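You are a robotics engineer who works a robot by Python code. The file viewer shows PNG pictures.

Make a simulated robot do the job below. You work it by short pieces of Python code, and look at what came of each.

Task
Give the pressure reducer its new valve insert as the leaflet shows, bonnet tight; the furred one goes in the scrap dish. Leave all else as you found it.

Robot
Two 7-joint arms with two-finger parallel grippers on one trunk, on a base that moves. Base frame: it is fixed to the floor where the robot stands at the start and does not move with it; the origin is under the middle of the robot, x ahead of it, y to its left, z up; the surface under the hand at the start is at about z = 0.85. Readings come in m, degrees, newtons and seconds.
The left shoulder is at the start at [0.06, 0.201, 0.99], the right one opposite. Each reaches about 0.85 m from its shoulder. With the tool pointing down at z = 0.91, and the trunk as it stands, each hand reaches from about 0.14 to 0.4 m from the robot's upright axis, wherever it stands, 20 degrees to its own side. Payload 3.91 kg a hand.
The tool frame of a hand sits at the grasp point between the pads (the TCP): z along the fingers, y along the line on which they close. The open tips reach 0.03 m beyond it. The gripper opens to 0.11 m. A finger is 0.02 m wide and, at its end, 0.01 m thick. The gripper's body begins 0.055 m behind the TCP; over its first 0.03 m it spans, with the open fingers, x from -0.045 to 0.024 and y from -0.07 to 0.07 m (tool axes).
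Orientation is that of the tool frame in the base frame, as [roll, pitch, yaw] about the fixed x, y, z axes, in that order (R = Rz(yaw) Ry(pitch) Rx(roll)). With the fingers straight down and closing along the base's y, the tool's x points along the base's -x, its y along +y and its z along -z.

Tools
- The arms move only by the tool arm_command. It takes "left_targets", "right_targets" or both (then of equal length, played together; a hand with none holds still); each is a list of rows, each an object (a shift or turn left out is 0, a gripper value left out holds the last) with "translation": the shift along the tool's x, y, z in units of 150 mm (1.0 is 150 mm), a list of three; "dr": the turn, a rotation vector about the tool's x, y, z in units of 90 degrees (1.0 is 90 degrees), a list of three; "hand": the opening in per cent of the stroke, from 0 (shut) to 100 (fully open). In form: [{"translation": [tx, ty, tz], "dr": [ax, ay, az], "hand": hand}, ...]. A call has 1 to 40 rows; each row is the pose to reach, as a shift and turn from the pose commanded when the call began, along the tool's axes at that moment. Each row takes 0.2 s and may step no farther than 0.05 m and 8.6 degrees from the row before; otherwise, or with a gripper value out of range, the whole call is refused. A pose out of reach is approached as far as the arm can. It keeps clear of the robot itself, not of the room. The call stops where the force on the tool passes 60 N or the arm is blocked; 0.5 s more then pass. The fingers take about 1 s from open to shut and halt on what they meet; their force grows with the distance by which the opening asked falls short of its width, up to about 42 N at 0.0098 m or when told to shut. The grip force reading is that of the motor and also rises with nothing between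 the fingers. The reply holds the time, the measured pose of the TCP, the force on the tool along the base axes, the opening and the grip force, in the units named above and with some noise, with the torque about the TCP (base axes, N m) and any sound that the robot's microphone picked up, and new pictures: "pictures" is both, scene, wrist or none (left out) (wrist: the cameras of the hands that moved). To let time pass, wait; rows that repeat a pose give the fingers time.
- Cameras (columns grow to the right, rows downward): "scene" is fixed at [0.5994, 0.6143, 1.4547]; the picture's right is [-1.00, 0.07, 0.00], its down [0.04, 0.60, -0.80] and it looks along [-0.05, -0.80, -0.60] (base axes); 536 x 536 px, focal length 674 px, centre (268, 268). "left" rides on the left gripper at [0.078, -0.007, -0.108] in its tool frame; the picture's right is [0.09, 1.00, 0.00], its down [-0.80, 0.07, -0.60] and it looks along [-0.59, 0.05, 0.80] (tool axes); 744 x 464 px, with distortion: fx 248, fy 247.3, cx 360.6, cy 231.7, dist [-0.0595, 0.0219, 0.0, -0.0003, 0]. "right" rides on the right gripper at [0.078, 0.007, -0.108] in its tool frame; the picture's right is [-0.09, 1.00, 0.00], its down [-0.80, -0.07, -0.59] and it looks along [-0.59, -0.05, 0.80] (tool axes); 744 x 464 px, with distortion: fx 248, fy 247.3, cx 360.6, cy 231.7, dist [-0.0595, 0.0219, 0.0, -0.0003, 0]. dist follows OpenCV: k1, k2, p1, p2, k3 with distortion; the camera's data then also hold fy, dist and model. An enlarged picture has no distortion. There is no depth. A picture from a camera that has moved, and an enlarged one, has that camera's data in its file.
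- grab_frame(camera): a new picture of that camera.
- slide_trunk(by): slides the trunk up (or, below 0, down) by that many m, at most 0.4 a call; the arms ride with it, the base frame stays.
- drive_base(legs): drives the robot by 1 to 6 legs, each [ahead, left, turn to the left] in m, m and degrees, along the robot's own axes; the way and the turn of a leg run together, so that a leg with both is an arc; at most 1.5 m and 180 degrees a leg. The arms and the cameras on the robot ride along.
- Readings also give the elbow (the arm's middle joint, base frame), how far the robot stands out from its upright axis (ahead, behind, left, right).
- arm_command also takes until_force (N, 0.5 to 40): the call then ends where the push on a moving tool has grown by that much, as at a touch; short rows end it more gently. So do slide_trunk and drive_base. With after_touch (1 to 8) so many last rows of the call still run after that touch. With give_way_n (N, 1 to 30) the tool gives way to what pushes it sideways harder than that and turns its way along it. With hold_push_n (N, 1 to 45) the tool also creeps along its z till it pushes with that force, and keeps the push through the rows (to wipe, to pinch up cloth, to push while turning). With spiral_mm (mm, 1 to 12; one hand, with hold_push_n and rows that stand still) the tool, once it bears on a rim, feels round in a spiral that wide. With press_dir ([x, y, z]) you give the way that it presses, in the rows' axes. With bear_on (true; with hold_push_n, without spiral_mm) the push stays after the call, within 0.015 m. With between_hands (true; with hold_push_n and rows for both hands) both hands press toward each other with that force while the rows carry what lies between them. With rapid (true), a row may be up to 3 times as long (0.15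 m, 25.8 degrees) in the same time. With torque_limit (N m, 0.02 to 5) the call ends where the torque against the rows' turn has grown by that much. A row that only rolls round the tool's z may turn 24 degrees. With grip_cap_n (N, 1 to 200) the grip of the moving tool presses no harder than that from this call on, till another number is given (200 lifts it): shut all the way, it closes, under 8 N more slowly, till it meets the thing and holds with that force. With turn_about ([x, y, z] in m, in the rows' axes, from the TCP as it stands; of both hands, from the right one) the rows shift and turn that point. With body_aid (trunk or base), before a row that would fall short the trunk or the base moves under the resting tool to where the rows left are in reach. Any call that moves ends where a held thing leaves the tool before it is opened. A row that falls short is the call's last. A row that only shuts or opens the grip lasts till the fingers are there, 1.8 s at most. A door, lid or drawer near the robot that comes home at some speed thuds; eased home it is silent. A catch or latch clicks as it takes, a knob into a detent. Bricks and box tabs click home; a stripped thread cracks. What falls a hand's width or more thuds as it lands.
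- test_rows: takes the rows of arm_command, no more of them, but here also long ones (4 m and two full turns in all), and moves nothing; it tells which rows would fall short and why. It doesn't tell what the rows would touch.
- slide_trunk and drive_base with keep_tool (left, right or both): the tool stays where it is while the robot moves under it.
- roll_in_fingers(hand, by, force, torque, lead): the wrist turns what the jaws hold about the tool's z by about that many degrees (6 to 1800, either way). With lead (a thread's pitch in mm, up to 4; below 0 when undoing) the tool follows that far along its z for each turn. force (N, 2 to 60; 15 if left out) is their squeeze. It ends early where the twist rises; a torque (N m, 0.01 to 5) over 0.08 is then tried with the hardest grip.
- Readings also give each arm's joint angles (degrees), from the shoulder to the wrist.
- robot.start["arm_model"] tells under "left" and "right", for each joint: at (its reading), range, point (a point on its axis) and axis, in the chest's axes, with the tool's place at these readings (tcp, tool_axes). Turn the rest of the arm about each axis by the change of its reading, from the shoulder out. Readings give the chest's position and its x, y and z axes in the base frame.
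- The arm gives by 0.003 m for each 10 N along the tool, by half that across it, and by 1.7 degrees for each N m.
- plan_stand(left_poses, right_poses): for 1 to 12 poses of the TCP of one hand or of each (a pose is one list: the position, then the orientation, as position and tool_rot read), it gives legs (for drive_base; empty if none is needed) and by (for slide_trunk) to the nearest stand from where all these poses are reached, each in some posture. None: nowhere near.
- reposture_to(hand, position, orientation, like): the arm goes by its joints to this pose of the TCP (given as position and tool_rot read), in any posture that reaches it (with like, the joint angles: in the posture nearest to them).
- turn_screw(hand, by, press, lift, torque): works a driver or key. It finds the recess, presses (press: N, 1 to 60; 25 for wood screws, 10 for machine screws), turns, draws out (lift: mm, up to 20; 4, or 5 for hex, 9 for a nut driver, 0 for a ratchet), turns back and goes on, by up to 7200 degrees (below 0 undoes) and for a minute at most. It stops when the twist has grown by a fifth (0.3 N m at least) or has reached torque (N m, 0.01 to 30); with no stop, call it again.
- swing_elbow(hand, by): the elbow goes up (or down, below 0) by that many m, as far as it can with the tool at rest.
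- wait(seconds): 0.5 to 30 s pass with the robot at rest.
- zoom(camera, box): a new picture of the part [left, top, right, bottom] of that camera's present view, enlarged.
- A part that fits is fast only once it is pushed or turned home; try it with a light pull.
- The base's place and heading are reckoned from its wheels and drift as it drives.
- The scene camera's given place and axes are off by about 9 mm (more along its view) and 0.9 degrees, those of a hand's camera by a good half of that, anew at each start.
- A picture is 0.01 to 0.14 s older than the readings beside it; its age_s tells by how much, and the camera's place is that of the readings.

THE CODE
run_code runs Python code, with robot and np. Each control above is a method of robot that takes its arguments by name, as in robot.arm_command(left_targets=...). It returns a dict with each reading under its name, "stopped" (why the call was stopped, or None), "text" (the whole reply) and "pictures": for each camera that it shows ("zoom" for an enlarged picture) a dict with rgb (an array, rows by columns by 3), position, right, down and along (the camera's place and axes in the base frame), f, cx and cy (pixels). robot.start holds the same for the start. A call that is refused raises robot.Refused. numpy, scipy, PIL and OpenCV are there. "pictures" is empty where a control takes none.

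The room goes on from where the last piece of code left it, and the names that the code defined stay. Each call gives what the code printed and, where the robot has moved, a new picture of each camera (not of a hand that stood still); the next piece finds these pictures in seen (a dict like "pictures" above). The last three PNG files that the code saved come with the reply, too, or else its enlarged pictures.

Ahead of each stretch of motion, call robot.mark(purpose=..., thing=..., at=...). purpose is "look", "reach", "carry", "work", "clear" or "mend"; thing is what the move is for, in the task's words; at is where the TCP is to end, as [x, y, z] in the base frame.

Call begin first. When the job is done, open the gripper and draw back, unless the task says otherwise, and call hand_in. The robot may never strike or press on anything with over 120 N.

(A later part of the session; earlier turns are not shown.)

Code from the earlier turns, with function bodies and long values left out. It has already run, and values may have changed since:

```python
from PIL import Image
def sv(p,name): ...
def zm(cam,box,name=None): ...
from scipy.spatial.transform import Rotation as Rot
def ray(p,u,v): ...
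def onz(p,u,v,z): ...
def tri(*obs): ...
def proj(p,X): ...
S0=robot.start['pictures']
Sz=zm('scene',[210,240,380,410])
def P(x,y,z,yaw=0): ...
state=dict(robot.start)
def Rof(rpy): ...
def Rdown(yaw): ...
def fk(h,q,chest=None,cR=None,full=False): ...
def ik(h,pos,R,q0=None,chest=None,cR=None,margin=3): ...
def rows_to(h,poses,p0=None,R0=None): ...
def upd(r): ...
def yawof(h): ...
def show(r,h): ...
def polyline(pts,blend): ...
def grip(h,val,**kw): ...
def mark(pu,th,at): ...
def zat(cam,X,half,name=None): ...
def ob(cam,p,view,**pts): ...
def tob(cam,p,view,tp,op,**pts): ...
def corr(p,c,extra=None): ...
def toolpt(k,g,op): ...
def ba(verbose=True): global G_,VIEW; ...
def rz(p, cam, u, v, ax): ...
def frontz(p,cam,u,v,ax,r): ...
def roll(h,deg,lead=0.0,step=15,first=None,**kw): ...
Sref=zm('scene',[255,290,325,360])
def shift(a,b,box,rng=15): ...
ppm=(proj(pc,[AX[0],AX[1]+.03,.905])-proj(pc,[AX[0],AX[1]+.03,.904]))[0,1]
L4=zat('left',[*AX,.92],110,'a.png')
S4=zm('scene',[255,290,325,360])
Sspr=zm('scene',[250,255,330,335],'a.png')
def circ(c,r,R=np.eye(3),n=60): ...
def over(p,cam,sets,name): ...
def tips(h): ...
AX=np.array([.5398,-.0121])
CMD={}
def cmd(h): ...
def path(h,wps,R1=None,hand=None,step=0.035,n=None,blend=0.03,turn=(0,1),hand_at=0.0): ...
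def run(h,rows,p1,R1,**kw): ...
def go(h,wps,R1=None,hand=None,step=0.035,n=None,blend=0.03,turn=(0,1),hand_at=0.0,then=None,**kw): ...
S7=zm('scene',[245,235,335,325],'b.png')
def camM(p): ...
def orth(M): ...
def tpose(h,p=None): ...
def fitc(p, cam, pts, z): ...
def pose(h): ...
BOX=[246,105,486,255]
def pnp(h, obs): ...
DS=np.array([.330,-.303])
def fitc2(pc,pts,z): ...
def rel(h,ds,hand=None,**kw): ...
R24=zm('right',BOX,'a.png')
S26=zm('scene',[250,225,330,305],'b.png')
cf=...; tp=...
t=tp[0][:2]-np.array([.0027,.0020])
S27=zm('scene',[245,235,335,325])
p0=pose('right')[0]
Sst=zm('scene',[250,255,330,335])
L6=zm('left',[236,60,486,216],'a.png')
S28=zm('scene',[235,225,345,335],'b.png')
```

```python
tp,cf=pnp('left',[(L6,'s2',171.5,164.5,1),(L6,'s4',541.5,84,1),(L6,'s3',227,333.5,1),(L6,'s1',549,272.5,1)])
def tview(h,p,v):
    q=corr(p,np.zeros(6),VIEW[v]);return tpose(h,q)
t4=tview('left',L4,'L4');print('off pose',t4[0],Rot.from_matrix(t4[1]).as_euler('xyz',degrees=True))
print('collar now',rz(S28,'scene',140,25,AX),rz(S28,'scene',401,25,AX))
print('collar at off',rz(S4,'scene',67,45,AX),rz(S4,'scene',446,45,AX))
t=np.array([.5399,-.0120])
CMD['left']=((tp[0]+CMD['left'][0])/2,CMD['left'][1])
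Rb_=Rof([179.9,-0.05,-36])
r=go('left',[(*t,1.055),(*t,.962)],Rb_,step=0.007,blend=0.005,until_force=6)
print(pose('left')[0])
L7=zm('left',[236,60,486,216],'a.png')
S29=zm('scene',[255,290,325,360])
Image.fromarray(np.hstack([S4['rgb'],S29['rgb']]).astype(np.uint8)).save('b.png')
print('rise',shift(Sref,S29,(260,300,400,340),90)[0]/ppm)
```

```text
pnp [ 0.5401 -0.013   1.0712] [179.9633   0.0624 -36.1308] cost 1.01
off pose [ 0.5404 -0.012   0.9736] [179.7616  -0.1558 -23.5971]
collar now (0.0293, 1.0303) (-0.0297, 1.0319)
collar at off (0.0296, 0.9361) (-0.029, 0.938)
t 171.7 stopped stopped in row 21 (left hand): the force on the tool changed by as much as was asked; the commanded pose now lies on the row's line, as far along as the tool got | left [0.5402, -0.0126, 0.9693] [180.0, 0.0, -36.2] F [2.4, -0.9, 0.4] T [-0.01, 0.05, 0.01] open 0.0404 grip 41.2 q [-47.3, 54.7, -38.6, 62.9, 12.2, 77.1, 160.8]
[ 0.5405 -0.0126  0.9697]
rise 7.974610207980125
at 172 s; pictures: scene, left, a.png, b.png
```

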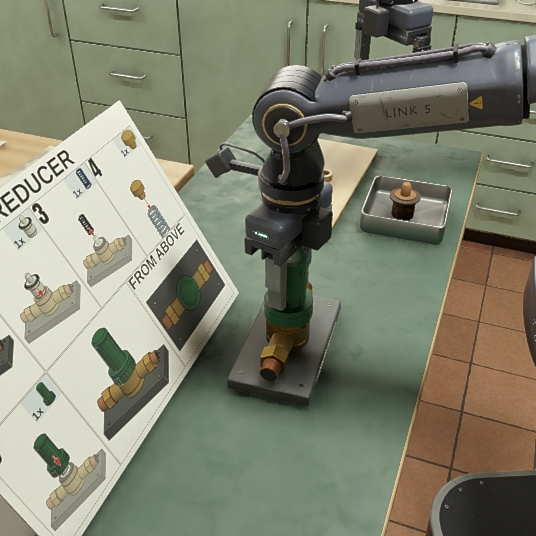

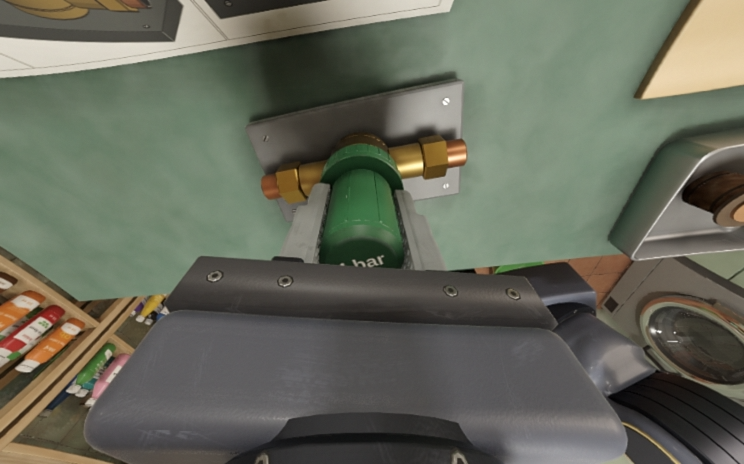

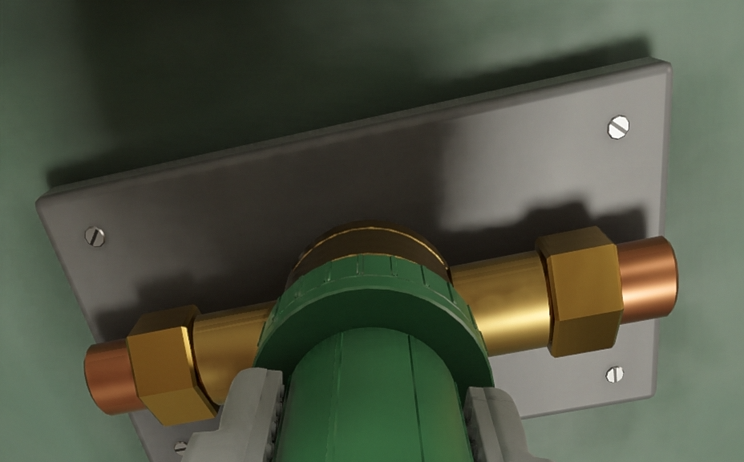

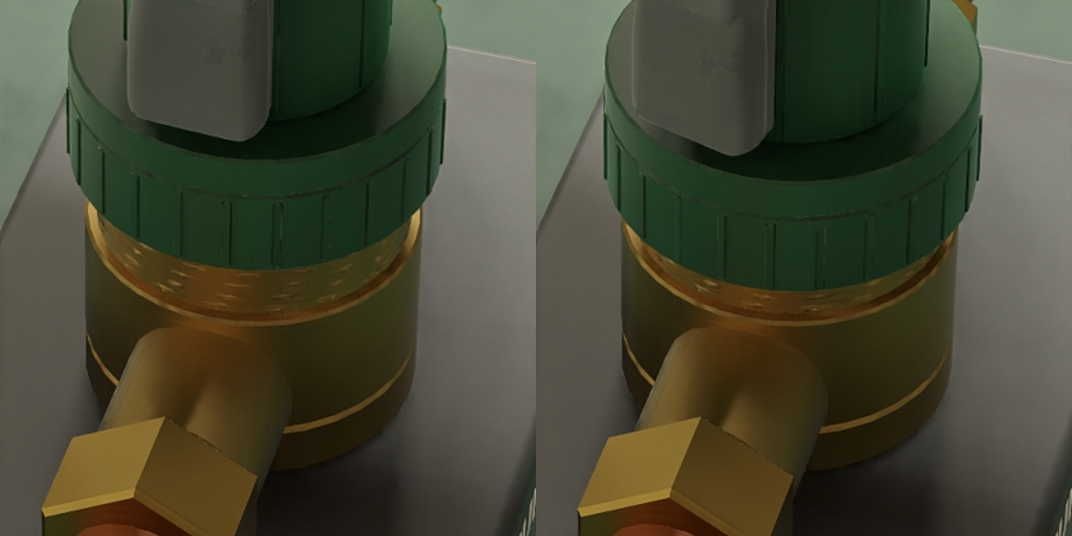

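```python
mark('work','bonnet',[*AX,.962])
r=roll('left',220,lead=2,step=15,first=[2,4,8,12],hold_push_n=8,torque_limit=0.8)
print([l for l in r['text'].split('\n') if not l.startswith(('left_','right_','t:','trunk','robot x','stands','chest')) or 'mean' in l])
L8=zm('left',[236,120,486,276],'a.png')
S30=zm('scene',[255,290,325,360])
Image.fromarray(np.hstack([S29['rgb'],S30['rgb']]).astype(np.uint8)).save('b.png')
print('rise',shift(Sref,S30,(260,300,400,340),90)[0]/ppm,shift(Sref,S30,(100,270,160,315),90)[0]/ppm)
```

```text
t 175.6 stopped None | left [0.5398, -0.0109, 0.9682] [180.0, -0.1, 104.2] F [-0.1, 2.1, 8.0] T [0.02, 0.07, 0.07] open 0.0404 grip 41.3 q [-24.4, 49.9, 8.3, 63.0, -24.0, 79.1, -38.3]
["left joints allow a turn about the tool's z of: [150.0, -250.0]"]
rise 6.702338020277587 6.916615248641378
at 176 s; pictures: scene, left, a.png, b.png
```

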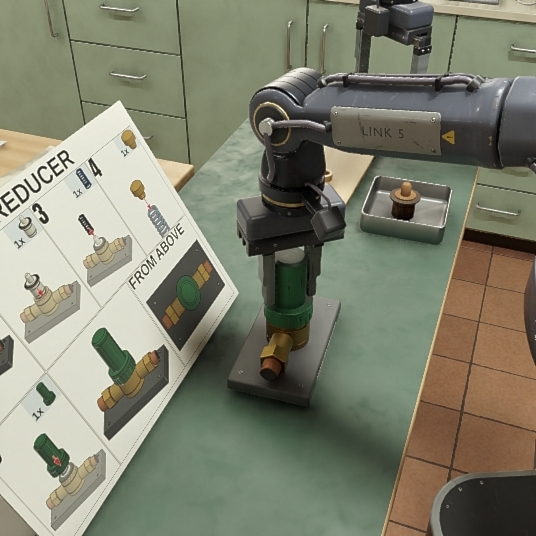

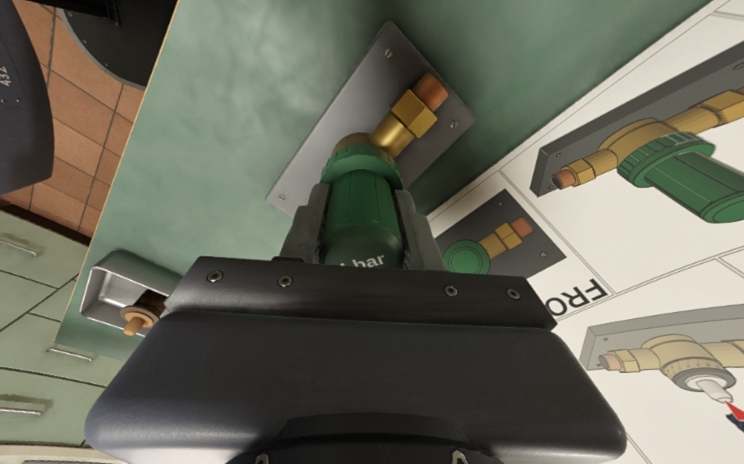

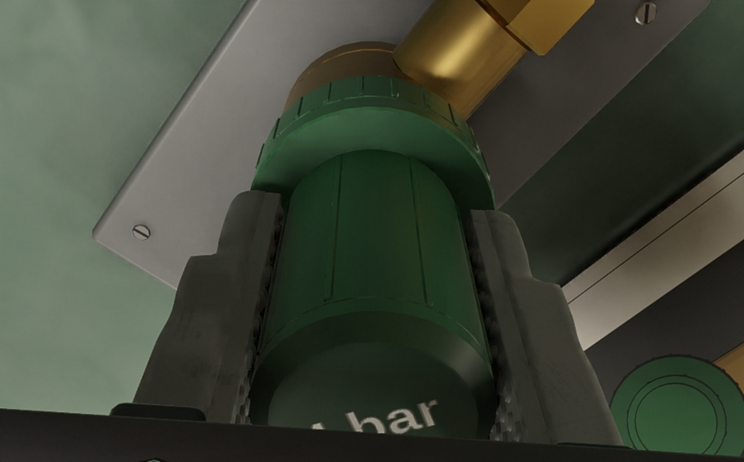

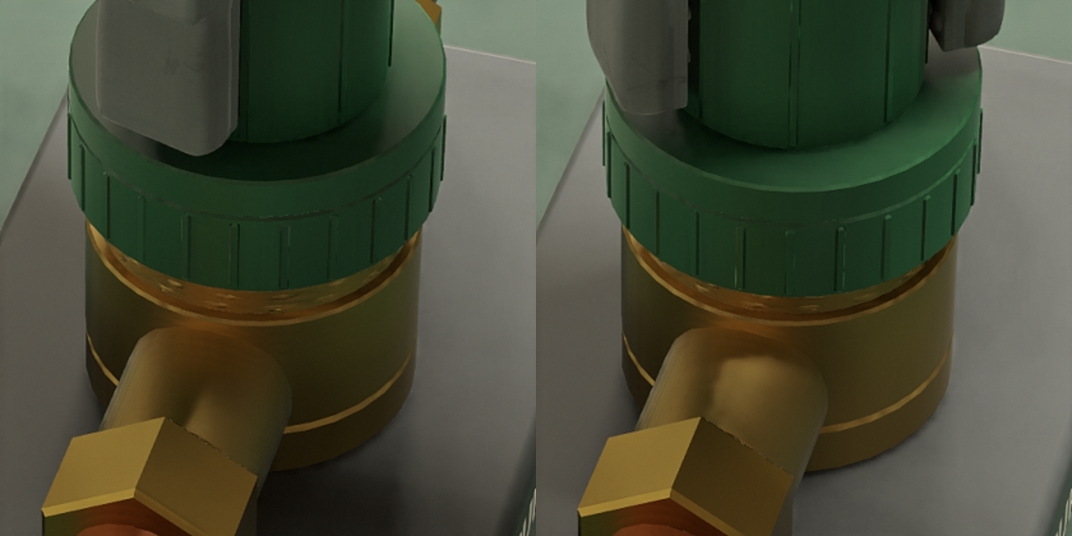

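```python
mark('work','bonnet',[*AX,.962])
r=upd(robot.roll_in_fingers(hand='left',by=1440,force=30,torque=1.0,lead=2))
print(r['text'])
L9=zm('left',[236,120,486,276],'a.png')
S31=zm('scene',[255,290,325,360])
Image.fromarray(np.hstack([Sref['rgb'],S31['rgb']]).astype(np.uint8)).save('b.png')
print('rise',shift(Sref,S31,(260,300,400,340),50)[0]/ppm,shift(Sref,S31,(100,270,160,315),50)[0]/ppm)
```

```text
t: 237.4
left_position: [0.5401, -0.0107, 0.9606]
left_tool_rot: [180.0, -1.1, 128.9]
left_ft_force: [-0.4, 0.6, -0.4]
left_mean force: [0.13, 0.05, -0.22]
left_wrist_torque: [0.01, -0.03, 0.01]
left_opening: 0.0621
left_grip_force: 0.1
left_joint angles: [-28.9, 50.6, -0.6, 62.6, -17.9, 78.2, -17.1]
left_elbow: [0.2849, 0.1546, 1.2364]
right_position: [0.3622, -0.3801, 1.072]
right_tool_rot: [179.9, 0.1, -150.1]
right_ft_force: [-0.5, -1.0, -0.5]
right_mean force: [0.0, 0.19, 0.17]
right_wrist_torque: [-0.04, -0.01, 0.0]
right_opening: 0.1101
right_grip_force: 0.1
right_joint angles: [21.0, -0.8, 7.8, 92.4, -19.4, 83.8, -42.0]
right_elbow: [0.0535, -0.3157, 1.3103]
trunk travel left (down, up): [-0.435, 0.155]
robot x, y, heading: [0.0017, 0.0002, 0.1]
stands out: [0.6, 0.287, 0.295, 0.447]
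chest position: [0.0013, -0.0001, 0.991]
chest axes: [[1.0, 0.0, -0.0018], [0.0, 1.0, 0.0009], [0.0018, -0.0009, 1.0]]
fingers rolled: 1223.0
strokes: 11
stopped: the twist at the wrist rose to the torque asked for
rise 0.022853103861556257 0.02767191559957283
at 237 s; pictures: scene, left, a.png, b.png
```

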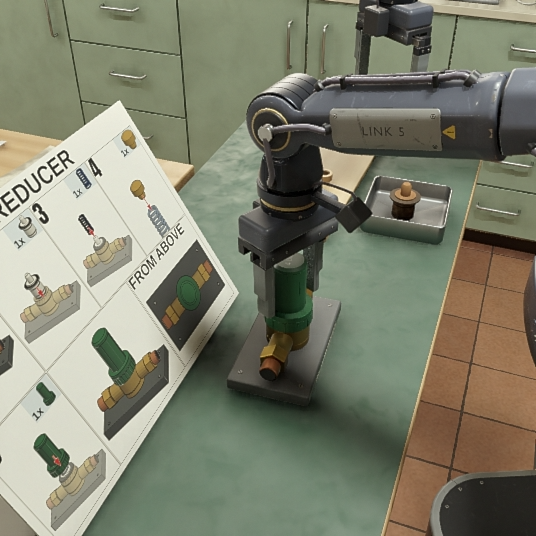

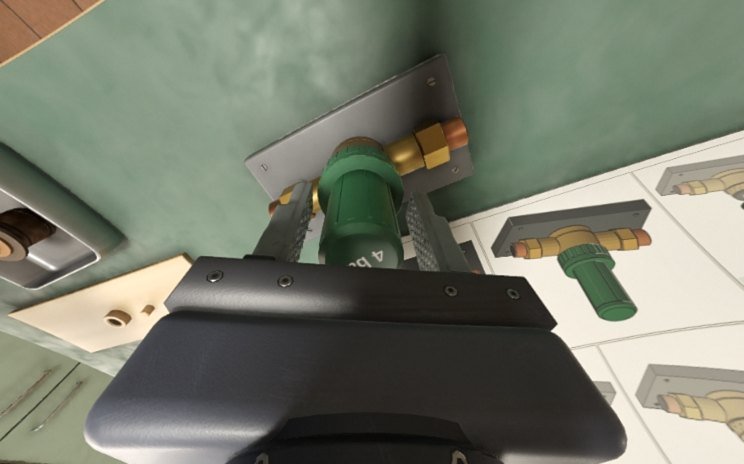

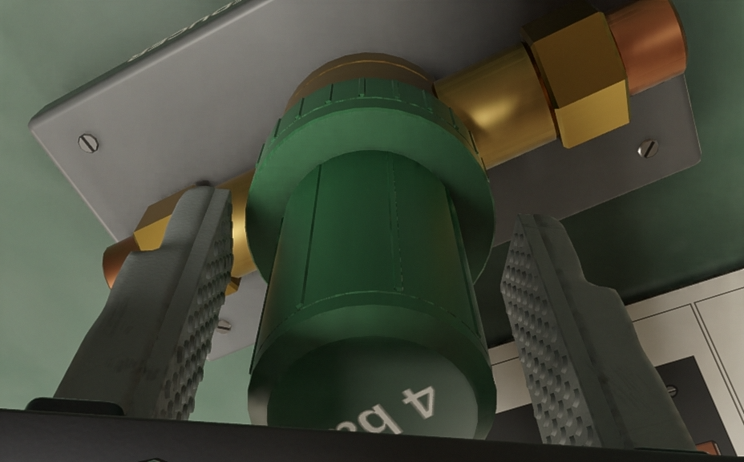

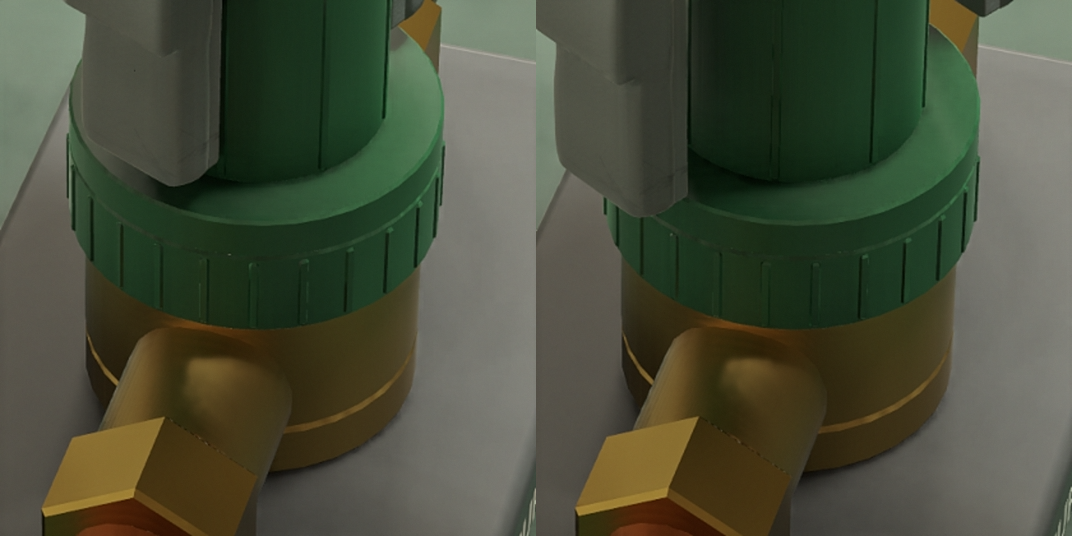

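```python
CMD['left']=pose('left');p0=CMD['left'][0]
mark('clear','bonnet',[.40,.10,1.08])
r=go('left',[(p0[0],p0[1],1.07),(.40,.10,1.08)],Rdown(-40),hand=100,step=0.032,blend=0.03,turn=(0.3,1))
a=zm('scene',[210,240,380,410])
Image.fromarray(np.hstack([Sz['rgb'],a['rgb']]).astype(np.uint8)).save('a.png')
b=robot.grab_frame(camera='scene')['pictures']['scene']
Image.fromarray(np.hstack([S0['scene']['rgb'],b['rgb']]).astype(np.uint8)).save('b.png')
S32=zm('scene',[255,290,325,360]);print('rise',shift(Sref,S32,(260,300,400,340),50)[0]/ppm)
zat('right',[*DS,.87],100,'c.png');
```

```text
t 240.2 stopped None | left [0.4003, 0.1014, 1.0783] [-179.9, 0.0, 140.2] F [-0.4, -0.2, 0.5] T [-0.03, 0.0, 0.01] open 0.1099 grip 0.1 q [-31.7, 15.5, -2.2, 90.2, -16.8, 84.6, -7.3]
   err mm [-0.2738  0.9184 -1.4478]
rise 0.01875056036585055
at 240 s; pictures: scene, left, a.png, b.png, c.png
```

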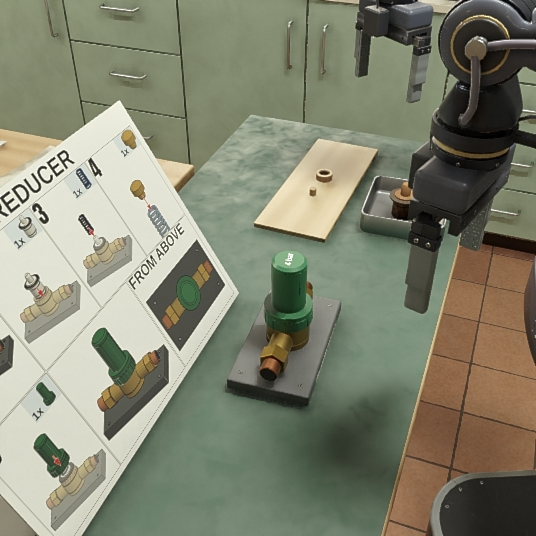

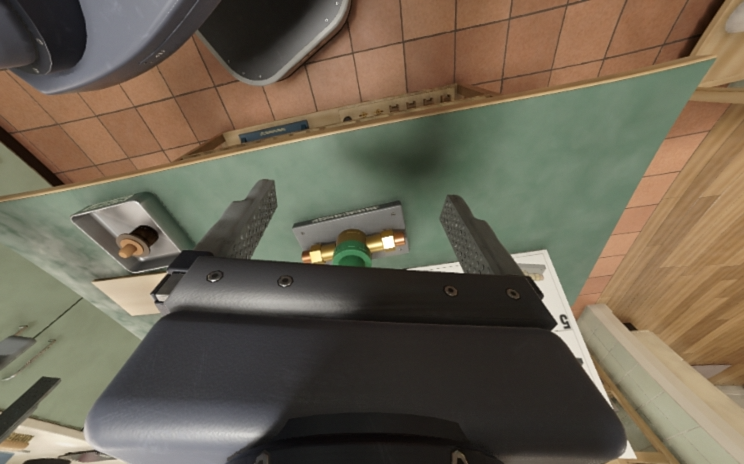

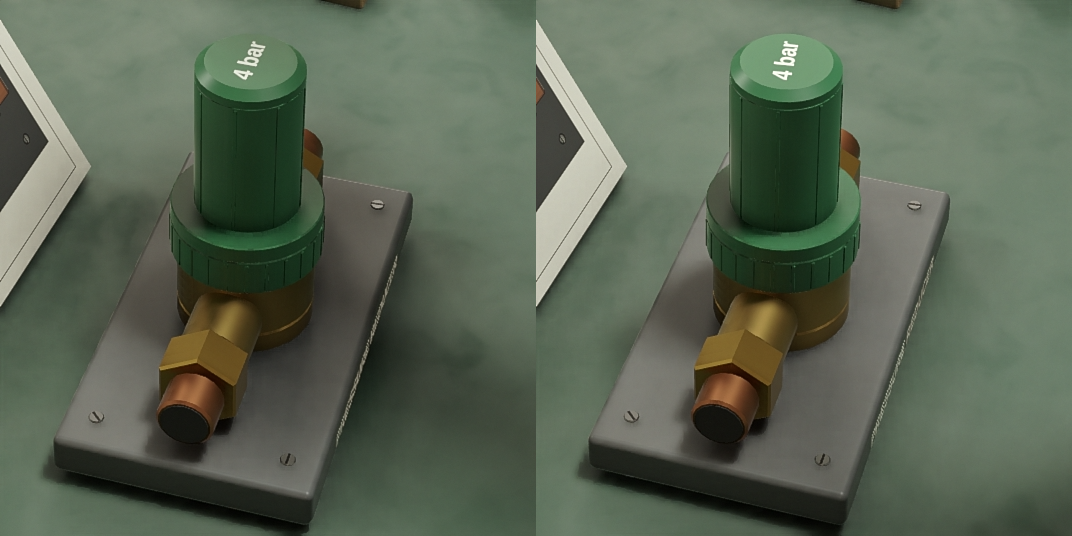

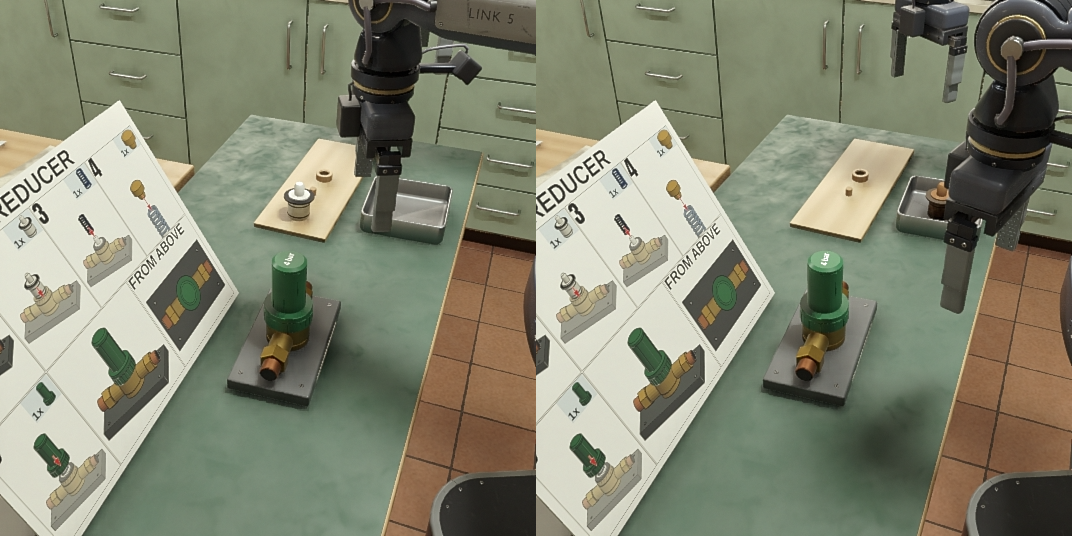

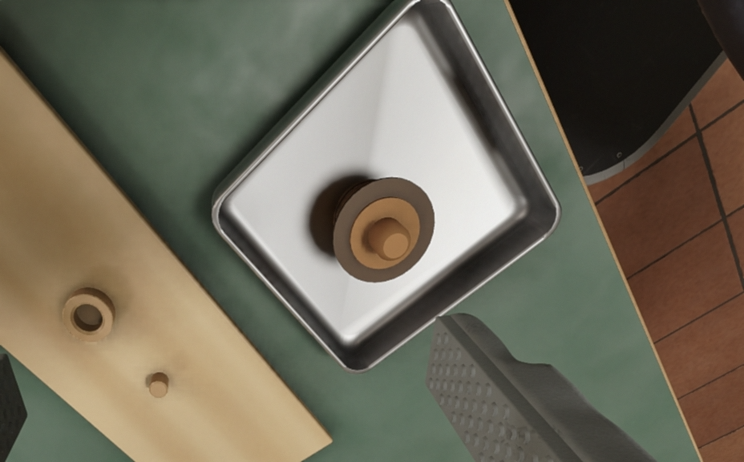

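Request:
hand_in()

```text
Handed in.
```

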